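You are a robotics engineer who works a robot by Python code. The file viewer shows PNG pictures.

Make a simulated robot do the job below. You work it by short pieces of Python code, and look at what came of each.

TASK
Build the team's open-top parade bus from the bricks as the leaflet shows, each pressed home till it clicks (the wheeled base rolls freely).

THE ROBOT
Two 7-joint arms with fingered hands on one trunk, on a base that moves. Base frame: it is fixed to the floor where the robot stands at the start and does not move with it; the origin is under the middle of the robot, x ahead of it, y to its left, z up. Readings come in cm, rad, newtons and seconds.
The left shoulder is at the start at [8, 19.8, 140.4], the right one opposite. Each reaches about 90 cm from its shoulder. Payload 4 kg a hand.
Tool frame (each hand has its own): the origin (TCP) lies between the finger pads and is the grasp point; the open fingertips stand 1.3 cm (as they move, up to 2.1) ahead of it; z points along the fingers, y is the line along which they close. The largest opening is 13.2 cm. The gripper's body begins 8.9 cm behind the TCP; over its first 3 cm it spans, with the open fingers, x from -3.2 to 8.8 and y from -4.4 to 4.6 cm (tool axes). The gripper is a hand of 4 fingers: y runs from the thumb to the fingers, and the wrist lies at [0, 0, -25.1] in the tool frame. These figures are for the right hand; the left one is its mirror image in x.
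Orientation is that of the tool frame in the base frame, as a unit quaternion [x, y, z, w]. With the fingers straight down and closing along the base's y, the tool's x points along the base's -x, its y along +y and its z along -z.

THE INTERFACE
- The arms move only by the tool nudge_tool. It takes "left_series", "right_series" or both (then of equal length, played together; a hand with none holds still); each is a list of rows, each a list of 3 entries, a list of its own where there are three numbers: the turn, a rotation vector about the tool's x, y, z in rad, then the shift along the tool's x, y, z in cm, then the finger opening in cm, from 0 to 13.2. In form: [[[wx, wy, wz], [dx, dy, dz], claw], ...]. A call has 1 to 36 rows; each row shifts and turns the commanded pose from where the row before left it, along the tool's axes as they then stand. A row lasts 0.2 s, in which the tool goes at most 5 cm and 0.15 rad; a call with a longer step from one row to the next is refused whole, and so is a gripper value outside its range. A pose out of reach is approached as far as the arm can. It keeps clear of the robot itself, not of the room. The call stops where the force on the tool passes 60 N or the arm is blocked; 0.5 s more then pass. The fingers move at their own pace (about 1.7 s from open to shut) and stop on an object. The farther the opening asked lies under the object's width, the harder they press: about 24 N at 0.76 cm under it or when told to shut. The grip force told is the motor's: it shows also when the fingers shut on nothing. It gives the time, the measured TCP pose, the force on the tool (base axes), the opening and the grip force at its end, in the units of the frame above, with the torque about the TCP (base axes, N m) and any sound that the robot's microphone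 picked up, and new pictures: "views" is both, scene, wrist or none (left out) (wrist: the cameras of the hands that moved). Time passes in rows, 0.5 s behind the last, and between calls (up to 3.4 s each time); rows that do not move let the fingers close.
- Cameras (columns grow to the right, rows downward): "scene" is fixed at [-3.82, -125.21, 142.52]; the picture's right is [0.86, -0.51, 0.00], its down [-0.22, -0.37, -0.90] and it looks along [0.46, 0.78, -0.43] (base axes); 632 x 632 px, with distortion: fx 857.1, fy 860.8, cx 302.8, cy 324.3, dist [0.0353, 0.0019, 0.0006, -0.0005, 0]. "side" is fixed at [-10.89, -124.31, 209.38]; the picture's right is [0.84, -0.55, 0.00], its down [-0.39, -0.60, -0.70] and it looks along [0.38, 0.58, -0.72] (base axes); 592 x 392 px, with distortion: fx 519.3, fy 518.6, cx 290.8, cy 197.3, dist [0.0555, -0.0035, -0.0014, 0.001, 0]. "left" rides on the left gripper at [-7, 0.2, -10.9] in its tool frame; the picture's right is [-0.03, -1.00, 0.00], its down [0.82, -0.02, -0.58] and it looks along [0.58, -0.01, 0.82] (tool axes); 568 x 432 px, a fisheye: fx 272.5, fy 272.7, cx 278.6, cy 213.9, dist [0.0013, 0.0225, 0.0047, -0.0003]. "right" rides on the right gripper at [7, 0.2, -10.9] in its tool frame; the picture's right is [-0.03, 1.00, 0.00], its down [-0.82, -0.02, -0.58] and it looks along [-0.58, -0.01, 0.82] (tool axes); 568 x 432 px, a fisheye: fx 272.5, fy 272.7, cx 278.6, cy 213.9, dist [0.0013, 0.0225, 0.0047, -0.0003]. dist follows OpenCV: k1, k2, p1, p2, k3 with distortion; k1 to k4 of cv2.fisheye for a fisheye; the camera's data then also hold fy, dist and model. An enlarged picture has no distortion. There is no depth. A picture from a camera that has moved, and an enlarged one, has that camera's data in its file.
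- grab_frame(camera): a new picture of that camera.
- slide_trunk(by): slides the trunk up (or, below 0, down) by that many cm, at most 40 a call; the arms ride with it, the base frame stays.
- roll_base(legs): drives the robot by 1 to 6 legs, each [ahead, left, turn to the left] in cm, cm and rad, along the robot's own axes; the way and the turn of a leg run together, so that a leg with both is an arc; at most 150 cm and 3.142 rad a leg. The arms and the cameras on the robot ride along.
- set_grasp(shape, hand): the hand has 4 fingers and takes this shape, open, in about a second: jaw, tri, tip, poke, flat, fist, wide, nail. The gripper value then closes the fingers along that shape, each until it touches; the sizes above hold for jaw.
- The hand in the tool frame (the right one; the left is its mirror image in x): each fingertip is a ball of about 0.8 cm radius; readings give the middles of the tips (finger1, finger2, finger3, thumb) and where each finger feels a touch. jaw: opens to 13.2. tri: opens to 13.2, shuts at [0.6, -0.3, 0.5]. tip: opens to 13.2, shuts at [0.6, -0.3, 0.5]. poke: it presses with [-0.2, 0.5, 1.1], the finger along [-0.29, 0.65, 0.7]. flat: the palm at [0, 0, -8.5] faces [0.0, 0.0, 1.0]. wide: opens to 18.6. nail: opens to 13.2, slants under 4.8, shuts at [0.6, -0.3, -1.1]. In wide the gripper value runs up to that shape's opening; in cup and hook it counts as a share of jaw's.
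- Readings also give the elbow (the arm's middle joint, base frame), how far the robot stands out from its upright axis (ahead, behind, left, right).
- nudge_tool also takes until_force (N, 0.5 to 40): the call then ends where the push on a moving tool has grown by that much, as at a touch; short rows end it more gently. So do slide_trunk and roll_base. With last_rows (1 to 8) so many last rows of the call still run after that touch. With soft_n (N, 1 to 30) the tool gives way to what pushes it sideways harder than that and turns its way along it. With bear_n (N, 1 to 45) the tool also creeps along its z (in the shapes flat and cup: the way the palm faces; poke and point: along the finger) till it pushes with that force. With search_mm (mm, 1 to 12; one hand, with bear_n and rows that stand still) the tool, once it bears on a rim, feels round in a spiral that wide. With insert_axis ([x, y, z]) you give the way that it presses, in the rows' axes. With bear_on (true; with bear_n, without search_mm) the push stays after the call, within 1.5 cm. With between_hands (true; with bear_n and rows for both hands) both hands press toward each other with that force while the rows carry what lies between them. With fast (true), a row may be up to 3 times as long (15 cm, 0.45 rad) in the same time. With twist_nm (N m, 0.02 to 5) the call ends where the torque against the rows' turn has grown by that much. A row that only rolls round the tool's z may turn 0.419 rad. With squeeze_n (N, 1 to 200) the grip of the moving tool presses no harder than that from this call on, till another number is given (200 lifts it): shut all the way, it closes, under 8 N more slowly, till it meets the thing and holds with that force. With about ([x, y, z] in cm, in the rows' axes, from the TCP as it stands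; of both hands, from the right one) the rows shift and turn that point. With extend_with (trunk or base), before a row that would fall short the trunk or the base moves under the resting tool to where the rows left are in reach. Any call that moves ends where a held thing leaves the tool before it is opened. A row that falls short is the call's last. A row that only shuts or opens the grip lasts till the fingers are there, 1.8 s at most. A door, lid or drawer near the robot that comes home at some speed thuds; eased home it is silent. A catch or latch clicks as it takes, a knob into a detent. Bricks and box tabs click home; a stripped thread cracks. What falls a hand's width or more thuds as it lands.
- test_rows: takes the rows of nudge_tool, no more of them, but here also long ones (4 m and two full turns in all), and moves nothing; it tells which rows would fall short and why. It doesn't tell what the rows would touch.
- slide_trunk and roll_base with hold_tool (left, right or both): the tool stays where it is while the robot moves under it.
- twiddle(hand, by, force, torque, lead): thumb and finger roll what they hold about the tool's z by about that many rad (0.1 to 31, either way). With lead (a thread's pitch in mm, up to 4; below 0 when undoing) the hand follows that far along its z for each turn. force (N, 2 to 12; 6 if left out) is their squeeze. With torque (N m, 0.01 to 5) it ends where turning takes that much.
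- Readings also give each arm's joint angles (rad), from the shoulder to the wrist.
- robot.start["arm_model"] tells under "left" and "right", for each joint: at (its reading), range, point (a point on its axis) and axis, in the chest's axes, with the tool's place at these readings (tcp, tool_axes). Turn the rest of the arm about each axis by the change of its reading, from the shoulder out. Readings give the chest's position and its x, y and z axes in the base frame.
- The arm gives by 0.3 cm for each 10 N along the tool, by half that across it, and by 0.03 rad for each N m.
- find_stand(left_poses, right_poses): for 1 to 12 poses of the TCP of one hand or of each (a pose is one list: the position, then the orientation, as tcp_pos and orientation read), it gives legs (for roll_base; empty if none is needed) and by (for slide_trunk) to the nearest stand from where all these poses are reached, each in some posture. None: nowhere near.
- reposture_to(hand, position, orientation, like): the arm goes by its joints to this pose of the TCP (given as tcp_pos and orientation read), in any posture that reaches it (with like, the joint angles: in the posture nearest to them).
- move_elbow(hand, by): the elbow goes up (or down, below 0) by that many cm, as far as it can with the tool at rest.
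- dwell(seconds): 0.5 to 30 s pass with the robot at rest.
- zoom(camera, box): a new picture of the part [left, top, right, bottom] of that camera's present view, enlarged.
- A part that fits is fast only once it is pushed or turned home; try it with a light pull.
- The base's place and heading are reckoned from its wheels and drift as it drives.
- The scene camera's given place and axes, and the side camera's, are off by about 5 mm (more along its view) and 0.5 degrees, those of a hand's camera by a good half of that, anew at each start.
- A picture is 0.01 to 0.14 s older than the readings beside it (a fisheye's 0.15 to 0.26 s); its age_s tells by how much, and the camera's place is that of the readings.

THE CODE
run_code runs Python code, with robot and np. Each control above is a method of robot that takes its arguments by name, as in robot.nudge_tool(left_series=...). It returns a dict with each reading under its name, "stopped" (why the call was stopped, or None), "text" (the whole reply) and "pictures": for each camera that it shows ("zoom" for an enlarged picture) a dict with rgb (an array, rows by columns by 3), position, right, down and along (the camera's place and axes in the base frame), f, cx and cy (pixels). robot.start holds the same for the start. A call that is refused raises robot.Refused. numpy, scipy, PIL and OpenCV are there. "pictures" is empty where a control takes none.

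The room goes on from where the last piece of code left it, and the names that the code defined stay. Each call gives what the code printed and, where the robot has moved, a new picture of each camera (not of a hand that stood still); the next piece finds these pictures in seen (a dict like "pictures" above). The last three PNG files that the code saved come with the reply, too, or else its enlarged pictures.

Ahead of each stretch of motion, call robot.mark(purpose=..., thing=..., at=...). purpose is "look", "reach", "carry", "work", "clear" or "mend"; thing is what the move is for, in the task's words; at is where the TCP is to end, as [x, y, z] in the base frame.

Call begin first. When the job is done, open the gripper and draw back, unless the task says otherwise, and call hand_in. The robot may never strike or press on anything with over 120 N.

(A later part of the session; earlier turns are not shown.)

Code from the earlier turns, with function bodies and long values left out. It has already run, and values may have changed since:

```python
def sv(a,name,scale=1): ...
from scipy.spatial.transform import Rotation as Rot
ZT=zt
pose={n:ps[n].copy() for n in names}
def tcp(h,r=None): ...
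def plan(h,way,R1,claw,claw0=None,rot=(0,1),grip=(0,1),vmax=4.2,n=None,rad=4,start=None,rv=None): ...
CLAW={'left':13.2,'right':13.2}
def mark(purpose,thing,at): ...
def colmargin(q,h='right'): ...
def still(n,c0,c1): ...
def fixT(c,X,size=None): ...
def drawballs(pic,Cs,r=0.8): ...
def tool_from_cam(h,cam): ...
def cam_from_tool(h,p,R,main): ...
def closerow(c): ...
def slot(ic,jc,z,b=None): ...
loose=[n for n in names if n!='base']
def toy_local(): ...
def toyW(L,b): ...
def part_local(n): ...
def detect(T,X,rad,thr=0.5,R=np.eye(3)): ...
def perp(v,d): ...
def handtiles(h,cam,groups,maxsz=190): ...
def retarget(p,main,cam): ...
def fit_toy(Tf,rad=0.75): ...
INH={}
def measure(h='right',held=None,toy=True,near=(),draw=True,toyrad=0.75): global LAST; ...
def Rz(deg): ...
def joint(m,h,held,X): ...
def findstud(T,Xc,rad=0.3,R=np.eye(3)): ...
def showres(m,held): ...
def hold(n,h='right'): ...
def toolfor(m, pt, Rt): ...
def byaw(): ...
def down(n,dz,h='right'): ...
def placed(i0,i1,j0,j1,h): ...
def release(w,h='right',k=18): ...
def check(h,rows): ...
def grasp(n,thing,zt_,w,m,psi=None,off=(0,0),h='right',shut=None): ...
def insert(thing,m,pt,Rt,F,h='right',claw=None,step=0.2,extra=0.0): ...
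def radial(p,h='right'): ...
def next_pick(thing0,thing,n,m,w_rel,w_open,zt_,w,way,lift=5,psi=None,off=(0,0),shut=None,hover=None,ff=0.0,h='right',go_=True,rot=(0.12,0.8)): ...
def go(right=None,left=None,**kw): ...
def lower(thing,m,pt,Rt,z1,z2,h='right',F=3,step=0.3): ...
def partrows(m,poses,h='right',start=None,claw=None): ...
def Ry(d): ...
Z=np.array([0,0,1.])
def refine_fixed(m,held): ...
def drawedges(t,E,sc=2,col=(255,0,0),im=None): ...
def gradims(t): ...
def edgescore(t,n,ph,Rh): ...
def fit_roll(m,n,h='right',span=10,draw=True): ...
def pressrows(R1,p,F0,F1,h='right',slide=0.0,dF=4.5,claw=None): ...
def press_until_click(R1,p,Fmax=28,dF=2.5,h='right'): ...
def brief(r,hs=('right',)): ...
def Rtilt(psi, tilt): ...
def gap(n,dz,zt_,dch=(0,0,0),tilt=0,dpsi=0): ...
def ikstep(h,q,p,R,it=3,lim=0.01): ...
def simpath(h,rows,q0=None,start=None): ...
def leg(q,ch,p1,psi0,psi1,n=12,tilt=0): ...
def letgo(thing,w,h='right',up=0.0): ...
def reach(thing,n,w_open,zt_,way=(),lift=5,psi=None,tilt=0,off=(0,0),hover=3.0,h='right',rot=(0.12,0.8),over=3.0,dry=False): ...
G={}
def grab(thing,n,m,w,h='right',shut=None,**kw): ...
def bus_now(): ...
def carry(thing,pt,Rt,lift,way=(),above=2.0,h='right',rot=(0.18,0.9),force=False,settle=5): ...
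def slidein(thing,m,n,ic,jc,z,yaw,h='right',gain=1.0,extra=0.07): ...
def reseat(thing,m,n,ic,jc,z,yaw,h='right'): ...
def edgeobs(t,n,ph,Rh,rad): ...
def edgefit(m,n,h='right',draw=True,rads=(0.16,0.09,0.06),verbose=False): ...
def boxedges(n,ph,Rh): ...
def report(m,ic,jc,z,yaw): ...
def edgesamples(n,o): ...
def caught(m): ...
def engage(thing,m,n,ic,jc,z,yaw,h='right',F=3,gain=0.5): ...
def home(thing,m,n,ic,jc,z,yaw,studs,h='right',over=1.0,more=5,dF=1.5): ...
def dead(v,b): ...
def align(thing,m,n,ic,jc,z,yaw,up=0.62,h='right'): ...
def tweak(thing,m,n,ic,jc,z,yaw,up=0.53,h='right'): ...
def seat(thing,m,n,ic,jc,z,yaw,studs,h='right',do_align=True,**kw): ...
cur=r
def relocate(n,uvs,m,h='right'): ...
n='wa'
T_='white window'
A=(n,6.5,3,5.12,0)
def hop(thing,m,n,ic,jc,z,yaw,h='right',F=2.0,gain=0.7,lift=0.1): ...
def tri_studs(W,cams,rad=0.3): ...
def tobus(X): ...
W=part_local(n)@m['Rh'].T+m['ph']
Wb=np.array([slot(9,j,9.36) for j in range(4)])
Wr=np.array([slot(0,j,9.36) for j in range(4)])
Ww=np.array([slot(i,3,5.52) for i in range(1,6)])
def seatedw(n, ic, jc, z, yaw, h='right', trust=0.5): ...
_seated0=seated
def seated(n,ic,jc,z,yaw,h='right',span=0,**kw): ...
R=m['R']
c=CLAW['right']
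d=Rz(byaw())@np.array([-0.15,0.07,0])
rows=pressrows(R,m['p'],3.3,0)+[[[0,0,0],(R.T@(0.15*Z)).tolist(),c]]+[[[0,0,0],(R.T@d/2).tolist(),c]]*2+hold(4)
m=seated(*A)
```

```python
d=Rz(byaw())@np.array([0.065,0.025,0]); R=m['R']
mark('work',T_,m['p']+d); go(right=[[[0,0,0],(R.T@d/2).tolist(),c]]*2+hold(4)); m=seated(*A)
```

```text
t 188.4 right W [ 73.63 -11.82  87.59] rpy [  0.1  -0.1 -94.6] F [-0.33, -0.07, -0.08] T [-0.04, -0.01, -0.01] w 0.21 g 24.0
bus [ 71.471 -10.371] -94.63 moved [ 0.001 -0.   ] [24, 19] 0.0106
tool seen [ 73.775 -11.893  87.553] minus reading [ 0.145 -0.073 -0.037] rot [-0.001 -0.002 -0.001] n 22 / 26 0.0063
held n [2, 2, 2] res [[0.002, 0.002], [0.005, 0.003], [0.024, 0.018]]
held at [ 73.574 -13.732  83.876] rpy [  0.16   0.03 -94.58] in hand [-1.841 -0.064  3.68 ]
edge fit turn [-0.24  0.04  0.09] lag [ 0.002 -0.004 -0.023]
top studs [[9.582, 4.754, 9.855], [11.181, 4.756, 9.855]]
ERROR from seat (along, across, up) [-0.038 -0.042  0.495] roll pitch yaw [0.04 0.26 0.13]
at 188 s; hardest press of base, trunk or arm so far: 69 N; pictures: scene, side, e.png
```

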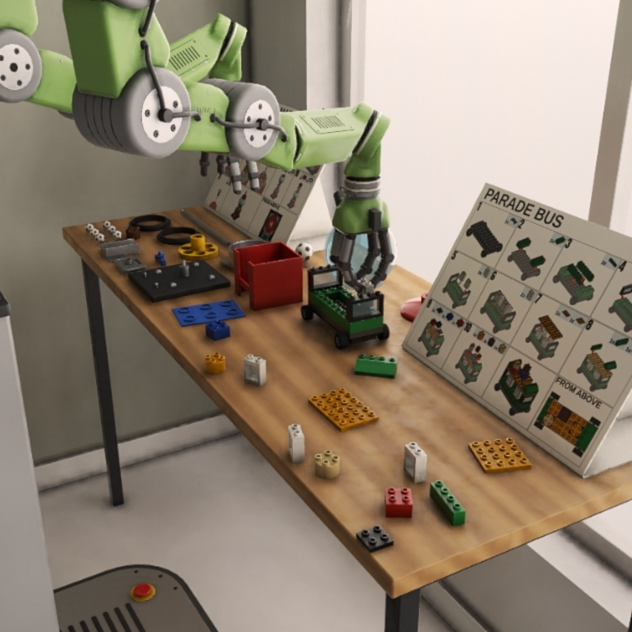

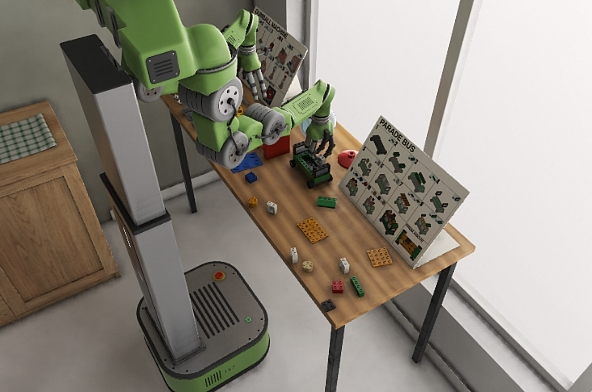

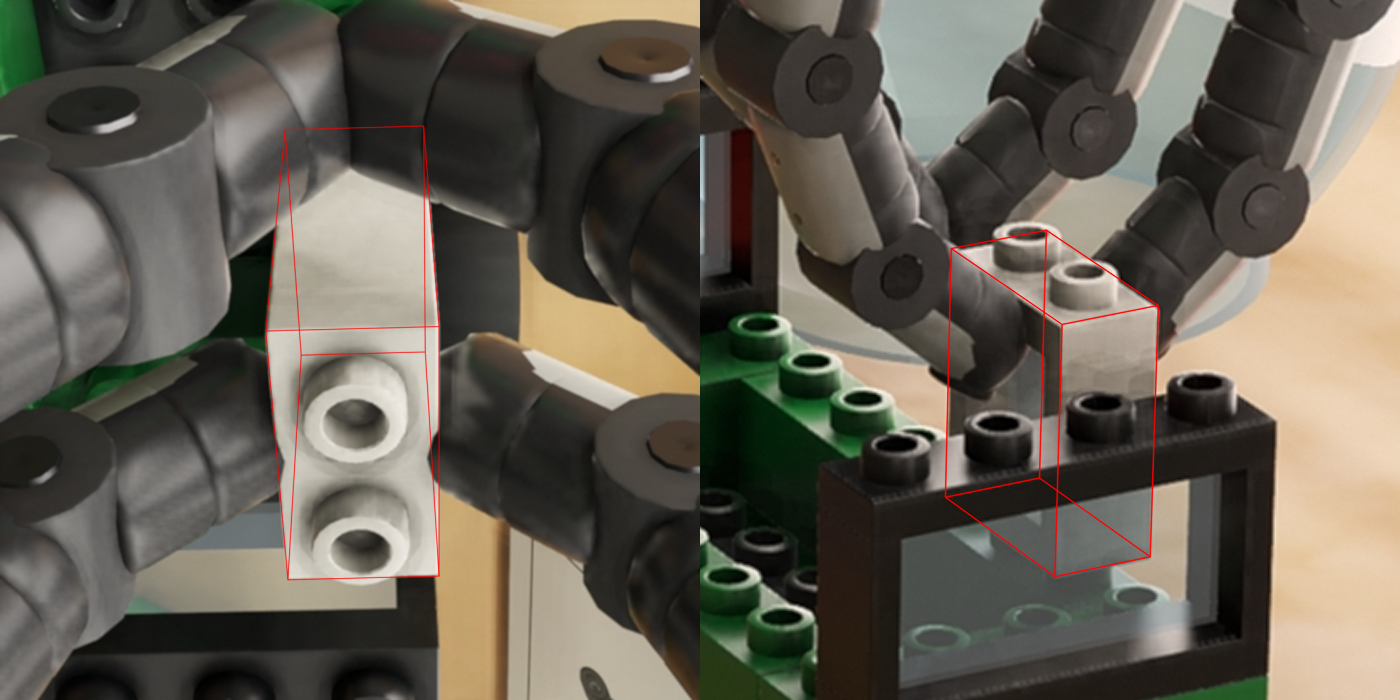

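```python
def engage(thing,m,n,ic,jc,z,yaw,h='right',F=3,gain=0.5):
    e=m['err']; lat=Rz(byaw())@np.r_[-gain*e[:2]*(np.abs(e[:2])>0.035),0]; dz=max(e[2]-0.33,0)+0.06
    rows=[[[0,0,0],(m['R'].T@lat).tolist(),CLAW[h]]] if np.any(lat) else []
    rows+=[[[0,0,0],(m['R'].T@(-dz/2*Z)).tolist(),CLAW[h]]]*2+pressrows(m['R'],m['p'],1,F,h)+hold(3,h)
    mark('work',thing,m['p']-e[2]*Z); go(**{h:rows}); return caught(seated(n,ic,jc,z,yaw,h))
m['err'][0]=-0.02
m=engage(T_,m,*A,F=2)
if m['caught']: m=home(T_,m,*A,2,over=1.0,more=4)
print(cur['right_fingertips'],cur.get('right_touch'))
```

```text
t 189.9 right W [ 73.82 -11.86  87.39] rpy [  0.1  -0.2 -94.6] F [-0.24, -0.13, 2.4] T [-0.04, 0.01, 0.01] w 0.21 g 23.3
bus [ 71.469 -10.368] -94.64 moved [-0.002  0.003] [25, 21] 0.0132
tool seen [ 73.92  -11.917  87.438] minus reading [ 0.1   -0.057  0.048] rot [ 0.001 -0.002 -0.002] n 22 / 26 0.0071
held n [2, 2, 2] res [[0.003, 0.003], [0.008, 0.006], [0.027, 0.027]]
held at [ 73.717 -13.75   83.79 ] rpy [  0.02   0.11 -94.64] in hand [-1.832 -0.065  3.653]
edge fit turn [-0.3   0.14  0.16] lag [ 0.    -0.003 -0.023]
top studs [[9.598, 4.91, 9.769], [11.194, 4.911, 9.769]]
ERROR from seat (along, across, up) [-0.018  0.101  0.409] roll pitch yaw [-0.12  0.19  0.17]
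NOT CAUGHT
[[1.89, 0.45, 0.44], [-1.84, 1.2, 0.54], [-1.75, -1.36, 0.51], [1.78, -0.52, 0.41]] [None, [-1.86, 0.7, 0.51], [-1.78, -0.87, 0.48], None]
at 190 s; hardest press of base, trunk or arm so far: 69 N; pictures: scene, side, e.png
```

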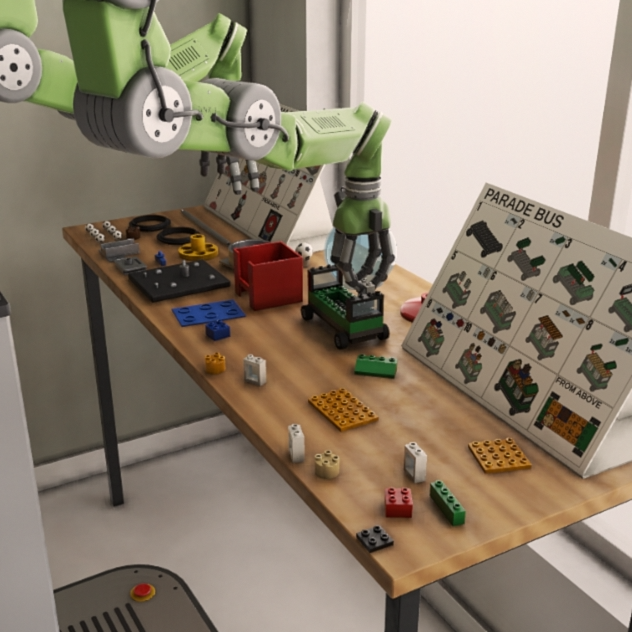

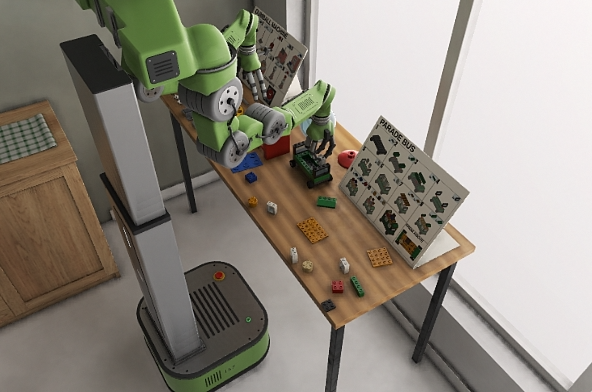

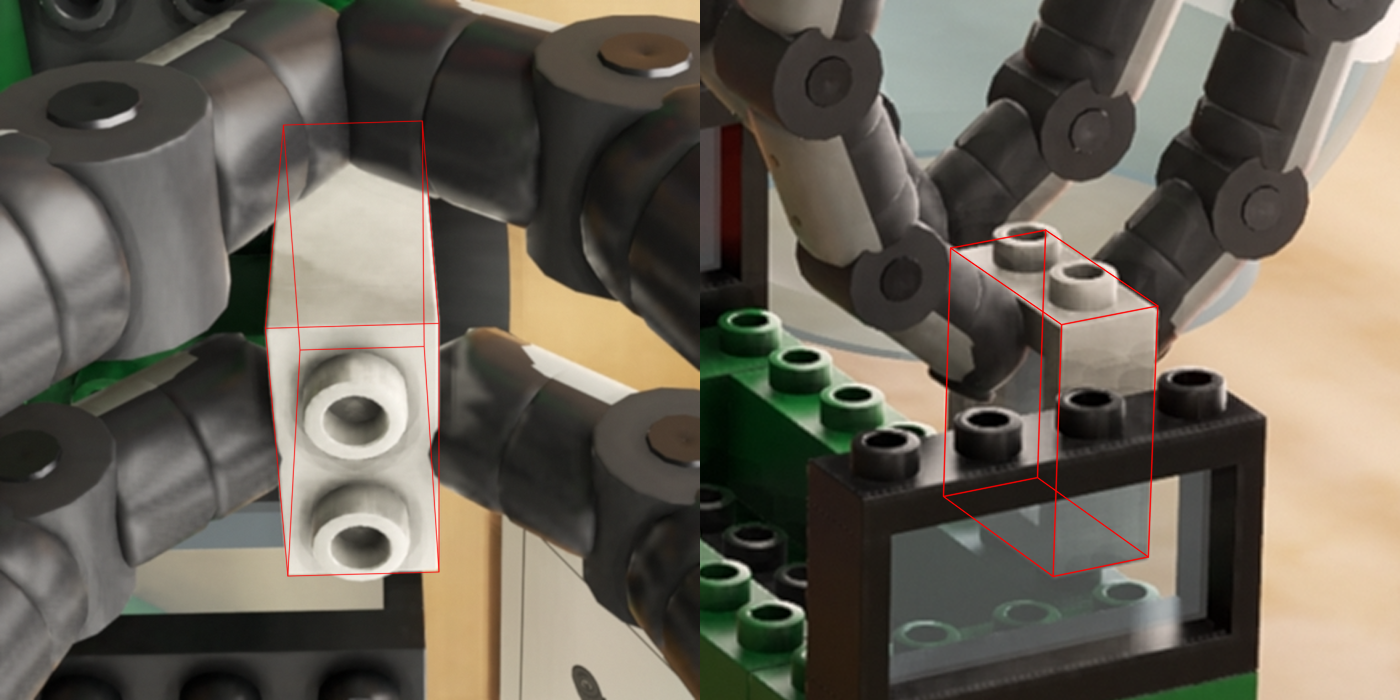

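```python
R=m['R']; d=Rz(byaw())@np.array([0.0,-0.10,0])
rows=[[[0,0,0],(R.T@(0.06*Z)).tolist(),c]]+[[[0,0,0],(R.T@d/2).tolist(),c]]*2+hold(1)+pressrows(R,m['p'],1,3)+hold(3)
mark('work',T_,m['p']+d); go(right=rows); m=caught(seated(*A))
if m['caught']: m=home(T_,m,*A,2,over=1.0,more=4)
print(cur['right_fingertips'],cur.get('right_touch'))
```

```text
t 191.6 right W [ 73.64 -12.02  87.36] rpy [  0.3  -0.2 -94.6] F [0.82, -0.25, 2.21] T [-0.06, -0.01, 0.04] w 0.21 g 24.0
bus [ 71.465 -10.429] -94.65 moved [-0.004 -0.06 ] [25, 21] 0.0134
tool seen [ 73.755 -11.967  87.333] minus reading [ 0.115  0.053 -0.027] rot [ 0.001 -0.001 -0.001] n 22 / 26 0.0065
held n [2, 2, 2] res [[0.002, 0.002], [0.004, 0.002], [0.026, 0.019]]
held at [ 73.531 -13.807  83.69 ] rpy [  0.01  -0.09 -94.7 ] in hand [-1.842 -0.093  3.648]
edge fit turn [1.03 0.54 0.16] lag [ 0.002 -0.039 -0.059]
top studs [[9.596, 4.732, 9.666], [11.192, 4.731, 9.672]]
ERROR from seat (along, across, up) [-0.022 -0.03   0.309] roll pitch yaw [0.51 0.21 0.11]
CAUGHT
t 193.1 right W [ 73.66 -12.01  86.97] rpy [  0.3  -0.2 -94.6] F [0.98, 0.02, 5.87] T [-0.08, -0.03, 0.0] w 0.26 g 23.8
  > heard: click
bus [ 71.458 -10.479] -94.66 moved [-0.007 -0.051] [24, 21] 0.013
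tool seen [ 73.729 -12.029  86.982] minus reading [ 0.069 -0.019  0.012] rot [-0.001 -0.003 -0.002] n 21 / 25 0.0067
held n [2, 2, 2] res [[0.001, 0.0], [0.005, 0.01], [0.02, 0.015]]
held at [ 73.538 -13.862  83.387] rpy [  0.63   0.17 -94.7 ] in hand [-1.826 -0.067  3.603]
edge fit turn [0.8  0.38 0.13] lag [ 0.    -0.065 -0.078]
top studs [[9.615, 4.702, 9.368], [11.215, 4.702, 9.364]]
ERROR from seat (along, across, up) [ 0.006 -0.022  0.007] roll pitch yaw [1.03 0.12 0.1 ]
CLICK
[[1.89, 0.45, 0.44], [-1.84, 1.2, 0.54], [-1.75, -1.36, 0.51], [1.78, -0.52, 0.41]] [None, [-1.75, 0.71, 0.46], [-1.83, -0.83, 0.5], None]
at 193 s; hardest press of base, trunk or arm so far: 69 N; pictures: scene, right, side, e.png
```

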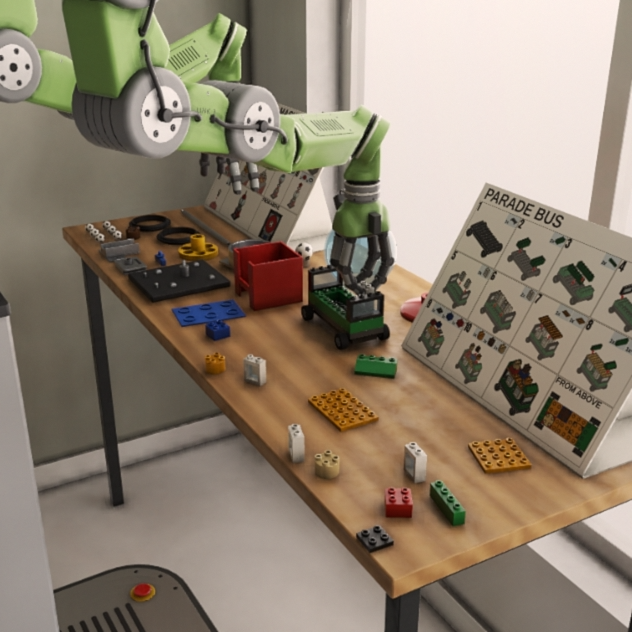

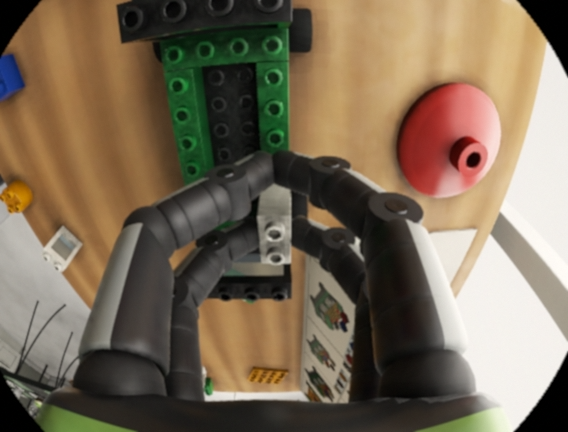

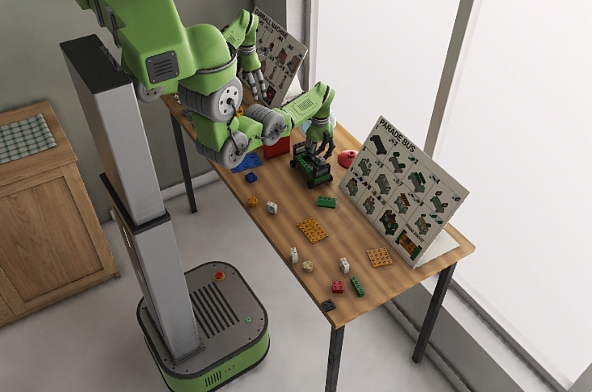

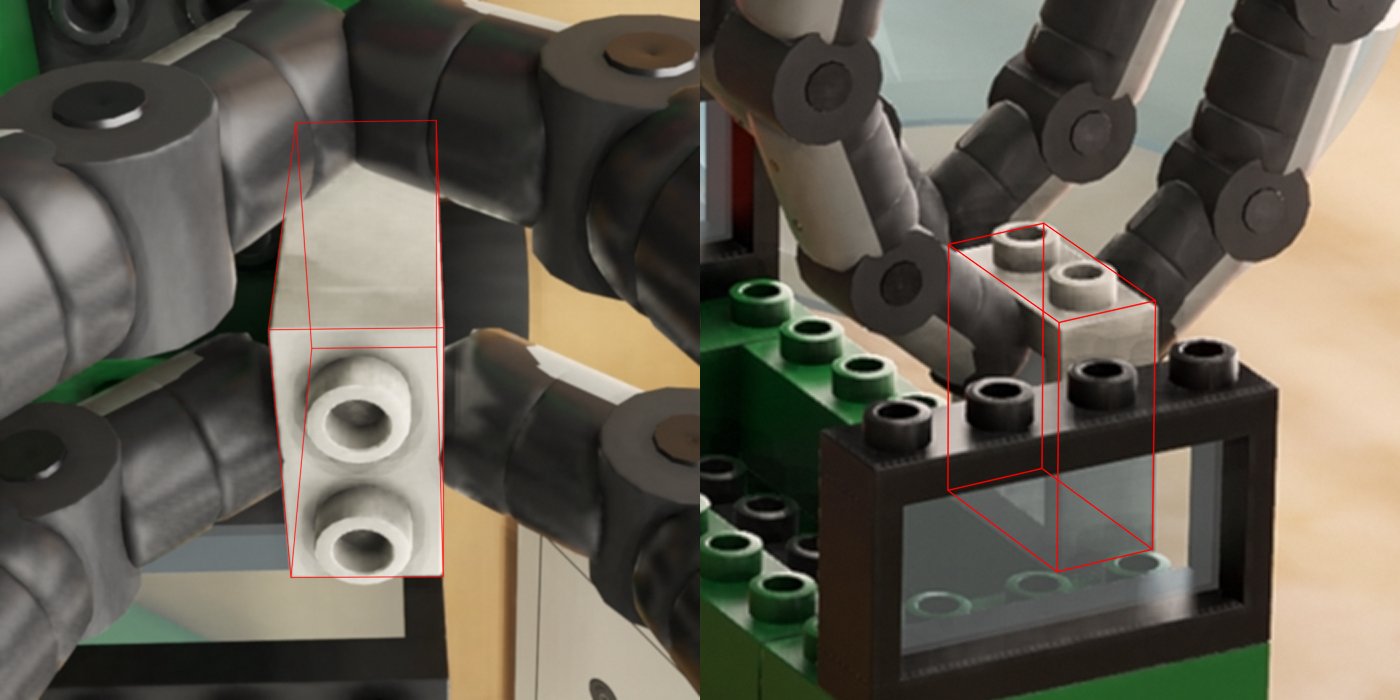

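```python
R=m['R']; d=Rz(byaw())@np.array([0.0,0.09,0])
mark('work',T_,m['p']+d); go(right=[[[0,0,0],(R.T@d/2).tolist(),c]]*2+hold(3)); m=seated(*A)
```

```text
t 194.2 right W [ 73.79 -12.01  87.02] rpy [  0.1  -0.4 -94.6] F [-0.71, 0.32, 5.65] T [-0.11, 0.02, -0.01] w 0.26 g 23.9
bus [ 71.458 -10.463] -94.65 moved [0.    0.016] [24, 21] 0.0145
tool seen [ 73.816 -12.018  86.957] minus reading [ 0.026 -0.008 -0.063] rot [ 0.001 -0.002 -0.002] n 21 / 25 0.0052
held n [2, 2, 2] res [[0.002, 0.001], [0.005, 0.003], [0.023, 0.014]]
held at [ 73.647 -13.852  83.374] rpy [  0.81   0.17 -94.68] in hand [-1.82  -0.03   3.593]
edge fit turn [-0.63  0.32  0.22] lag [ 0.003 -0.035 -0.063]
top studs [[9.613, 4.795, 9.354], [11.212, 4.796, 9.351]]
ERROR from seat (along, across, up) [ 0.009  0.033 -0.007] roll pitch yaw [0.5  0.05 0.19]
at 194 s; hardest press of base, trunk or arm so far: 69 N; pictures: scene, side, e.png
```

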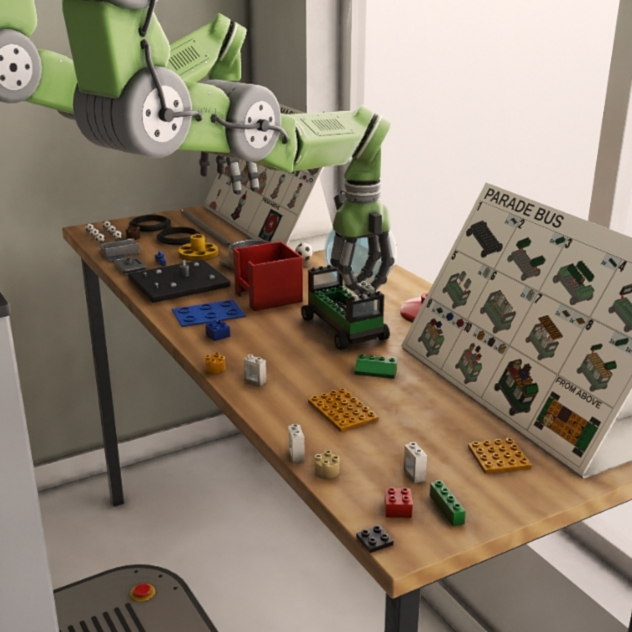

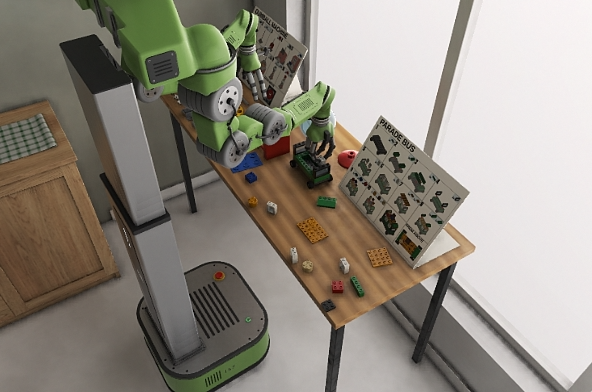

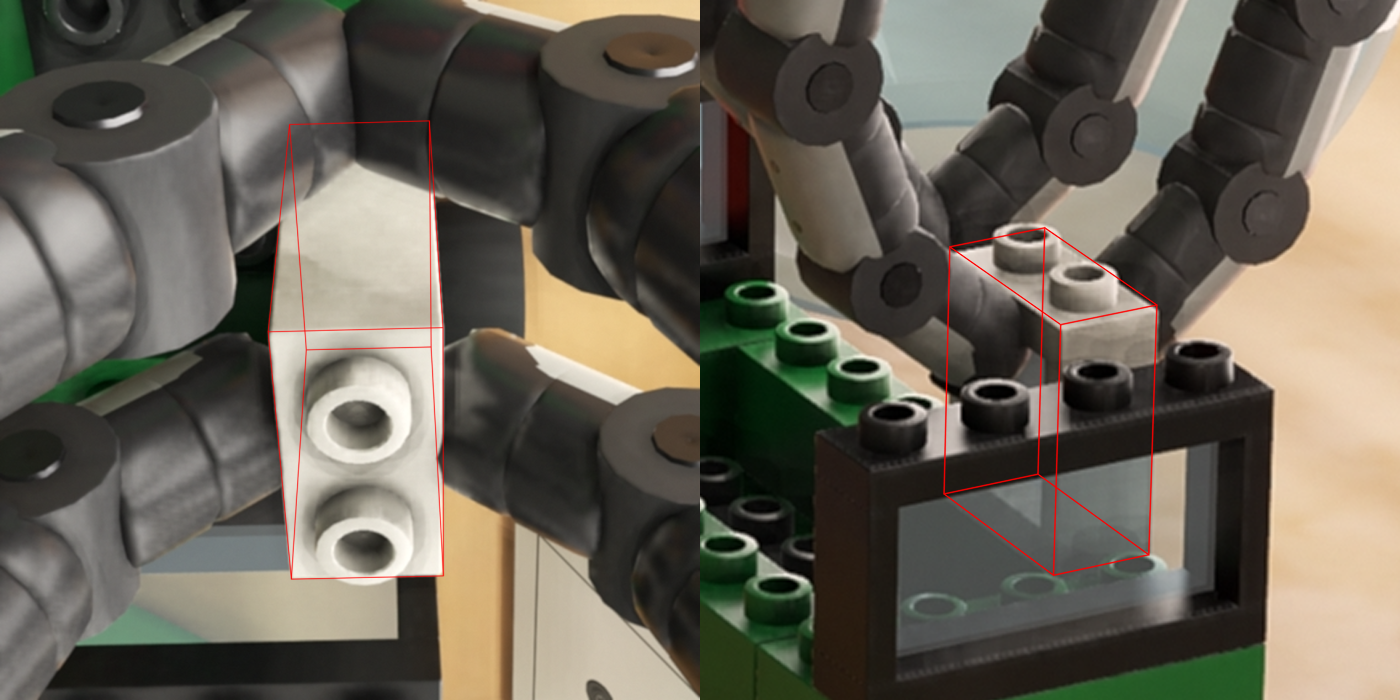

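```python
placed(6,7,3,3,3.84)
letgo(T_,3.2)
def pinch_reach(thing,n,side,zt_,way,lift,w=3.2,psi=None,h='right',over=4.0,rot=(0.15,0.75),dry=False,tilt=0):
    psi=np.degrees(pose[n][2]) if psi is None else psi; Rg=Rtilt(psi,tilt); p,R=tcp(h)
    g=np.r_[pose[n][:2],ZT+zt_]-Rg@np.array([1.8*side,0,0]); G[h]=(g,Rg)
    rows=plan(h,([p+[0,0,lift]] if lift else [])+list(way)+[g+[0,0,over+2.5],g+[0,0,0.25]],Rg,w,rot=rot,grip=(0.2,0.6),rad=3)+[[[0,0,0],[0,0,0],w]]*3
    if not check(h,rows) or dry: print('NOT MOVED'); return False
    mark('reach',thing,g); go(**{h:rows}); print('gap',round(colmargin(cur[h+'_joint angles'],h),1)); return not cur['stopped']
n='wb'
if pinch_reach(T_,n,+1,3.85,[np.array([68.5,-32,ZT+14])],6.0,over=2.5):
    m=measure('right',None,toy=False,near=['p46','wb','tan','wc'],draw=False); bus_now()
    print('window centre in tool', m['R'].T@(np.r_[pose[n][:2],ZT+3.85]-m['p']), Rot.from_matrix(G['right'][1].T@m['R']).as_rotvec(degrees=True))
    print(tobus(tri_studs([slot(6,3,9.36),slot(7,3,9.36)],[([fixT('scene',slot(6,3,9))],1),([fixT('side',slot(6,3,9))],1)])))
```

```text
t 195.3 right W [ 73.9  -11.89  87.  ] rpy [  0.1  -0.1 -94.6] F [-0.1, 0.0, -0.3] T [0.01, 0.0, -0.03] w 3.21 g 0.1
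20 rows; column gap 2.0 joint margin 0.17 3 every row is in reach
t 200.0 right W [ 54.82 -53.9   82.59] rpy [   0.1    0.1 -100. ] F [-0.03, -0.13, -0.15] T [0.04, 0.0, 0.02] w 3.17 g 0.1
gap 3.3
tool seen [ 54.834 -54.153  82.58 ] minus reading [ 0.014 -0.253 -0.01 ] rot [-0.001 -0.002 -0.002] n 5 / 5 0.001
bus [ 71.464 -10.381] -94.66 [22, 29] 0.012
window centre in tool [2.05  0.015 0.472] [-0.167  0.056  0.113]
[[nan nan nan]
 [nan nan nan]]
at 200 s; hardest press of base, trunk or arm so far: 69 N; pictures: scene, right, side, 788_zoom.png, 789_zoom.png, 790_zoom.png
```

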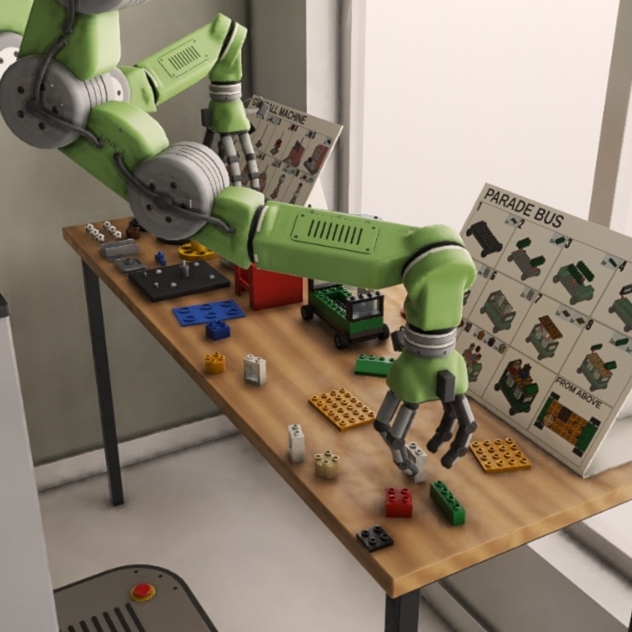

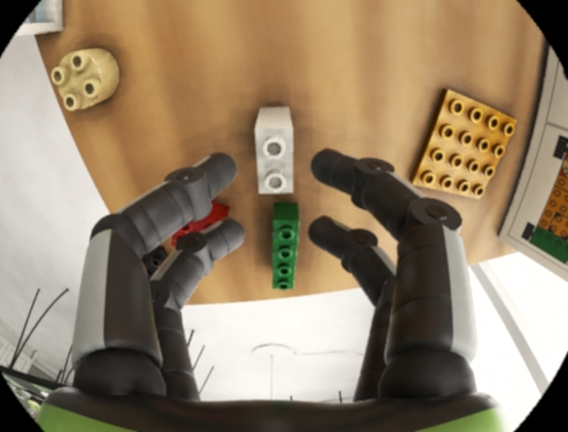

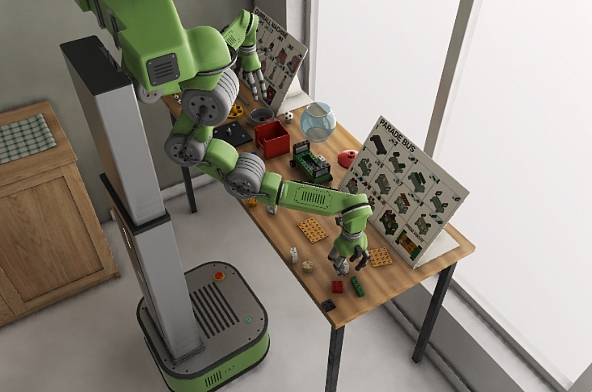

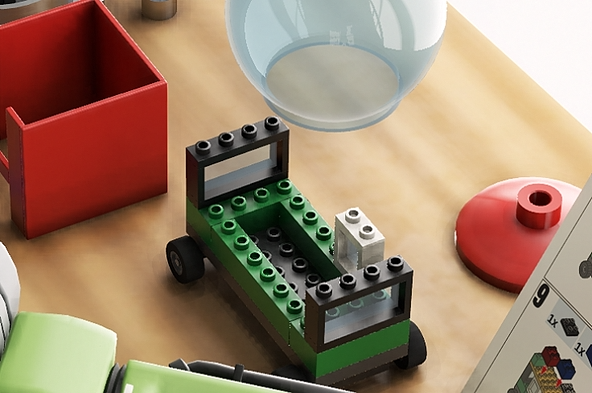

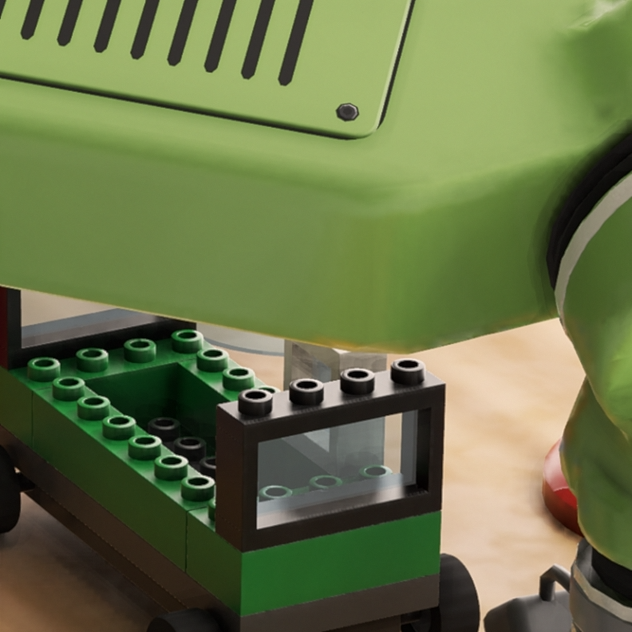

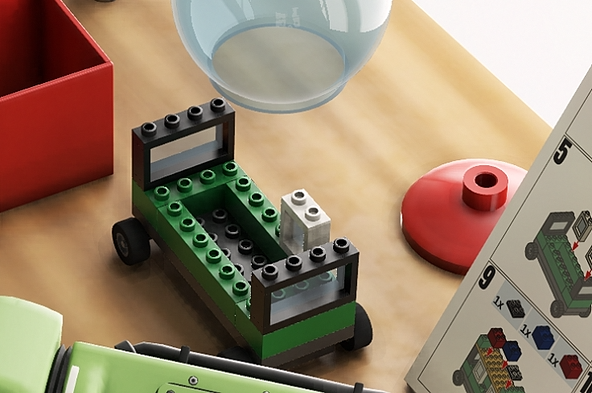

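```python
def pinch(thing,n,side,zt_,m,shut=0.0,h='right',**kw):
    e=m['R'].T@(np.r_[pose[n][:2],ZT+zt_]-m['p'])-np.array([1.8*side,0,0]); print('shift',e); d=dead(e,0.05); w=CLAW[h]
    mark('reach',thing,G[h][0]); go(**{h:[[[0,0,0],(d/2).tolist(),w]]*2+[[[0,0,0],[0,0,0],w-0.4]]+closerow(shut)+closerow(shut)},**kw)
    p1=m['p']+m['R']@e; INH[h]=(m['R'].T@(np.r_[pose[n][:2],ZT]-p1),m['R'].T@Rz(np.degrees(pose[n][2])))
    if n in loose: loose.remove(n)
    print(cur[h+'_fingertips'],cur.get(h+'_touch'))
m=measure('right',None,toy=False,near=['p44','wb','tan','g14'],draw=False)
pinch(T_,n,+1,3.85,m)
m=measure('right',n,toy=False,near=['p44','tan','g14'],draw=False)
```

```text
tool seen [ 54.844 -54.144  82.59 ] minus reading [ 0.024 -0.244  0.   ] rot [-0.001 -0.002 -0.001] n 25 / 25 0.0032
shift [0.24  0.009 0.482]
t 202.4 right W [ 54.67 -53.84  81.9 ] rpy [   0.1    0.1 -100. ] F [0.09, 0.07, 0.09] T [-0.01, 0.01, 0.05] w 0.62 g 0.1
[[1.81, 1.72, 0.55], [-1.71, 0.79, 0.56], [-1.76, -0.61, 0.69], [1.78, -1.46, 0.61]] None
tool seen [ 54.959 -53.87   81.943] minus reading [ 0.289 -0.03   0.043] rot [-0.001 -0.001 -0.001] n 23 / 23 0.0035
held n [2] res [[0.0, 0.0]]
held at [ 55.378 -52.165  78.283] rpy [  -0.2    -0.23 -100.6 ] in hand [1.75  0.106 3.661]
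at 202 s; hardest press of base, trunk or arm so far: 69 N; pictures: scene, right, side, 800_zoom.png, 801_zoom.png, 802_zoom.png
```

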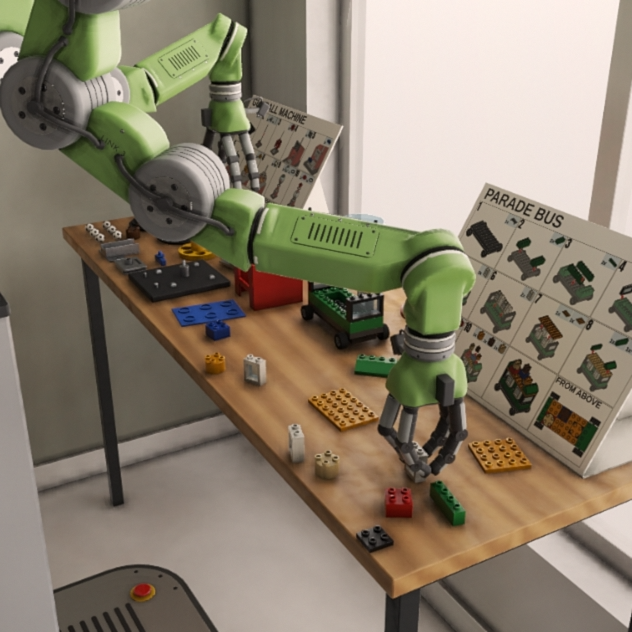

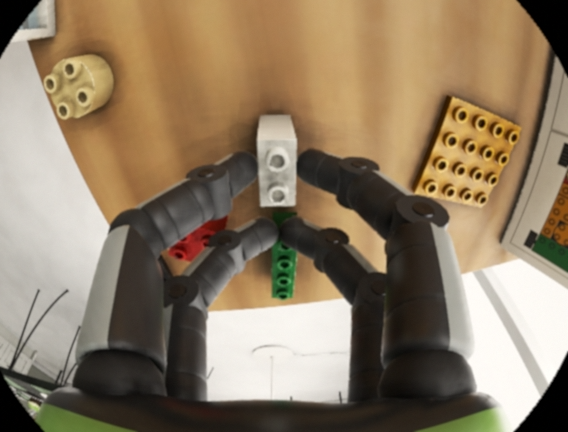

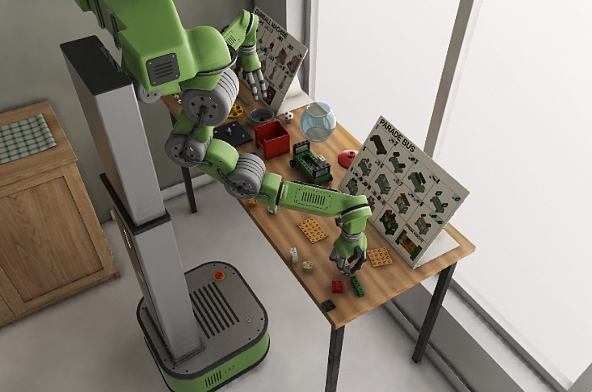

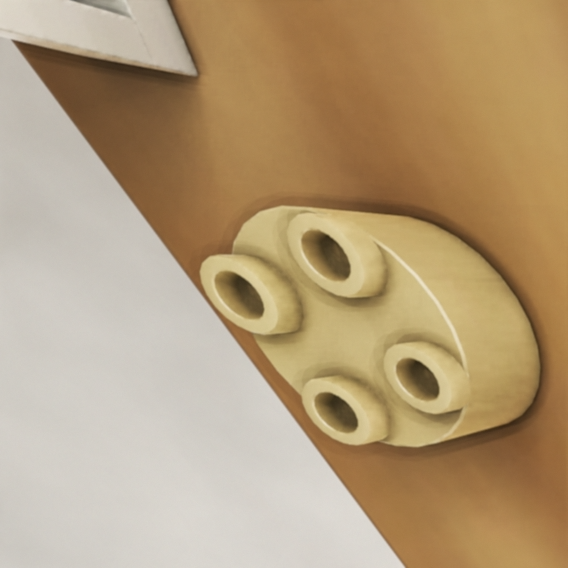

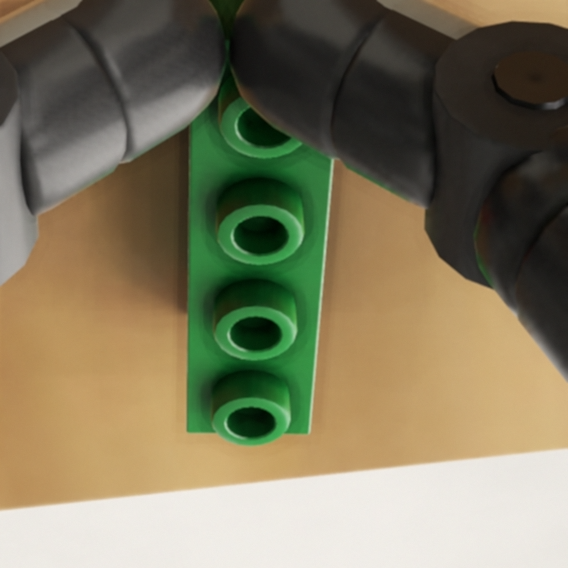

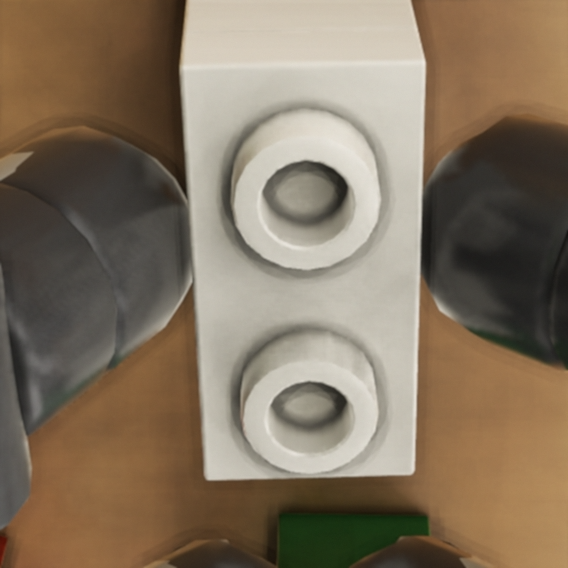

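```python
mark('reach',T_,m['p']+[0,0,0.2])
go(right=[[[0,0,0],[0,0,0],2.0],[[0,0,0],[0,0,-0.13],2.0],[[0,0,0],[0,0,0],2.0]]+closerow(0)+[[[0,0,0],[0,0,0],0.0]]*4)
print(cur['right_fingertips'],cur.get('right_touch'))
m=measure('right',n,toy=False,near=['p44','tan','g14'],draw=False)
```

```text
t 205.0 right W [ 54.75 -53.89  82.14] rpy [   0.1    0.1 -100. ] F [-0.04, 0.13, 0.34] T [0.02, -0.01, 0.0] w 0.79 g 24.4
[[1.79, 1.14, 0.47], [-1.79, 0.36, 0.39], [-1.74, -0.44, 0.38], [1.85, -1.24, 0.5]] [[1.85, 0.68, 0.5], None, None, [1.77, -0.85, 0.37]]
tool seen [ 54.923 -53.858  82.118] minus reading [ 0.173  0.032 -0.022] rot [-0.001 -0.002 -0.001] n 23 / 23 0.0035
held n [2] res [[0.0, 0.0]]
held at [ 55.13  -52.095  78.362] rpy [  0.11  -0.09 -99.16] in hand [ 1.77  -0.115  3.757]
at 205 s; hardest press of base, trunk or arm so far: 69 N; pictures: scene, side, 807_zoom.png, 808_zoom.png, 809_zoom.png
```

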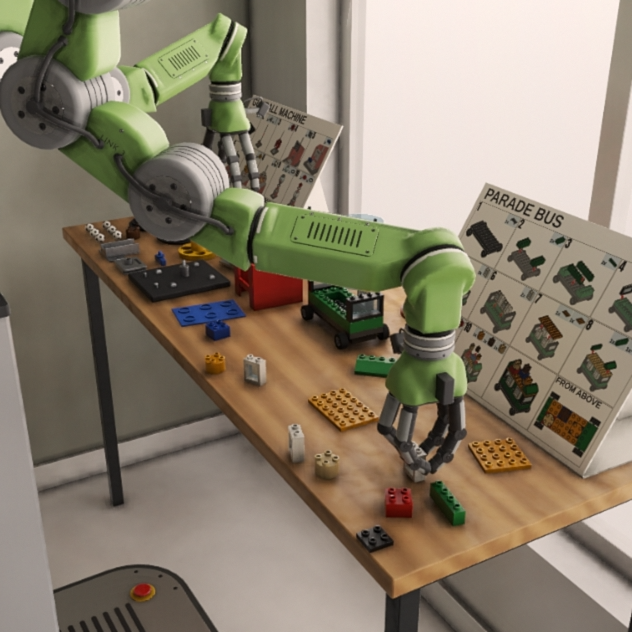

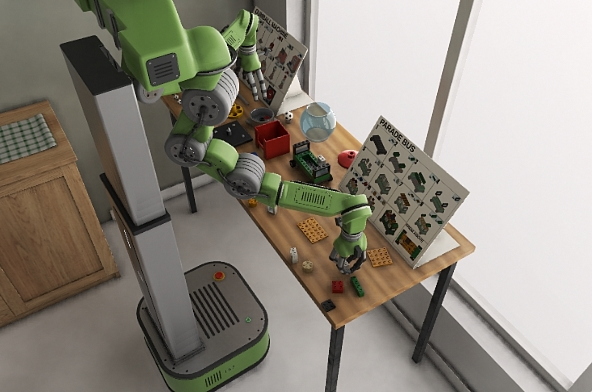

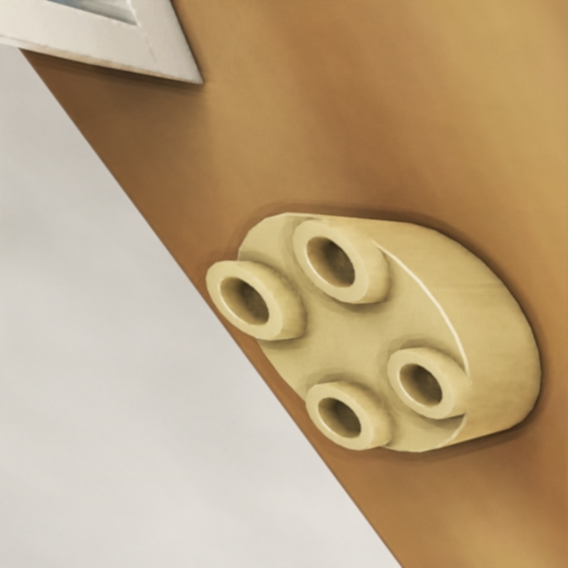

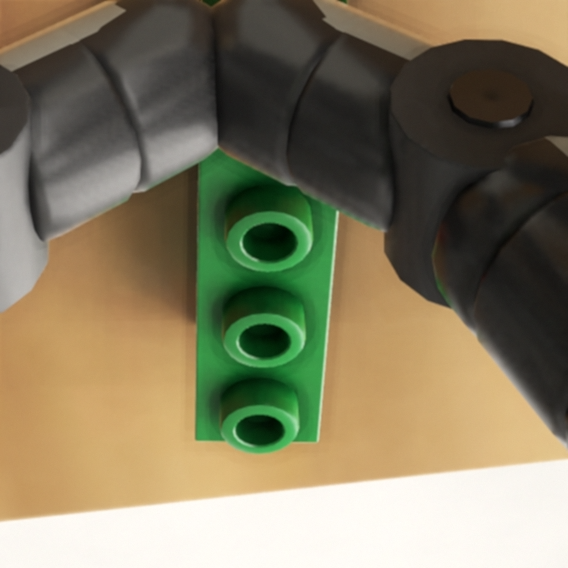

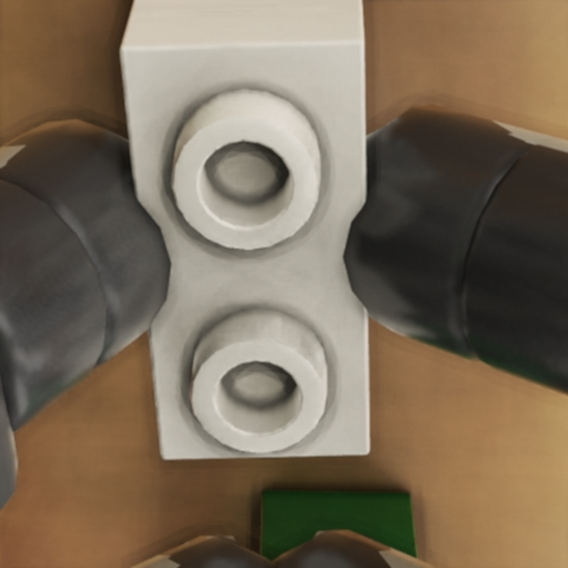

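```python
A=(n,2.5,3,5.12,0)
if carry(T_,slot(2.5,3,5.12+1.05),Rz(byaw()),8.0,way=[np.array([67.5,-32,ZT+15])],above=6.5,rot=(0.2,0.7)):
    print(cur['right_fingertips'],cur.get('right_touch'))
    m=seated(*A)
```

```text
22 rows; column gap 1.7 joint margin 0.14 3 every row is in reach
t 210.1 right W [74.36 -8.78 88.27] rpy [  0.2   0.3 -95.7] F [0.04, -0.08, -0.14] T [0.0, -0.04, 0.01] w 0.79 g 24.2
[[1.76, 1.23, 0.39], [-1.79, 0.36, 0.39], [-1.74, -0.44, 0.38], [1.78, -1.29, 0.45]] [[1.82, 0.74, 0.45], None, None, [1.89, -0.91, 0.37]]
bus [ 71.467 -10.381] -94.65 moved [ 0.002 -0.   ] [26, 24] 0.0133
tool seen [74.316 -8.663 88.203] minus reading [-0.044  0.117 -0.067] rot [-0.001  0.    -0.003] n 18 / 20 0.0079
held n [2, 1] res [[0.0, 0.002], [0.023]]
held at [74.406 -6.947 84.43 ] rpy [  0.13  -0.4  -94.75] in hand [ 1.705 -0.1    3.777]
edge fit turn [ 0.93  0.5  -0.05] lag [-0.001 -0.088 -0.003]
top studs [[nan, nan, nan], [4.31, 5.042, 10.417]]
ERROR from seat (along, across, up) [-0.493  0.289  1.058] roll pitch yaw [ 0.6   0.05 -0.15]
at 210 s; hardest press of base, trunk or arm so far: 69 N; pictures: scene, right, side, e.png
```

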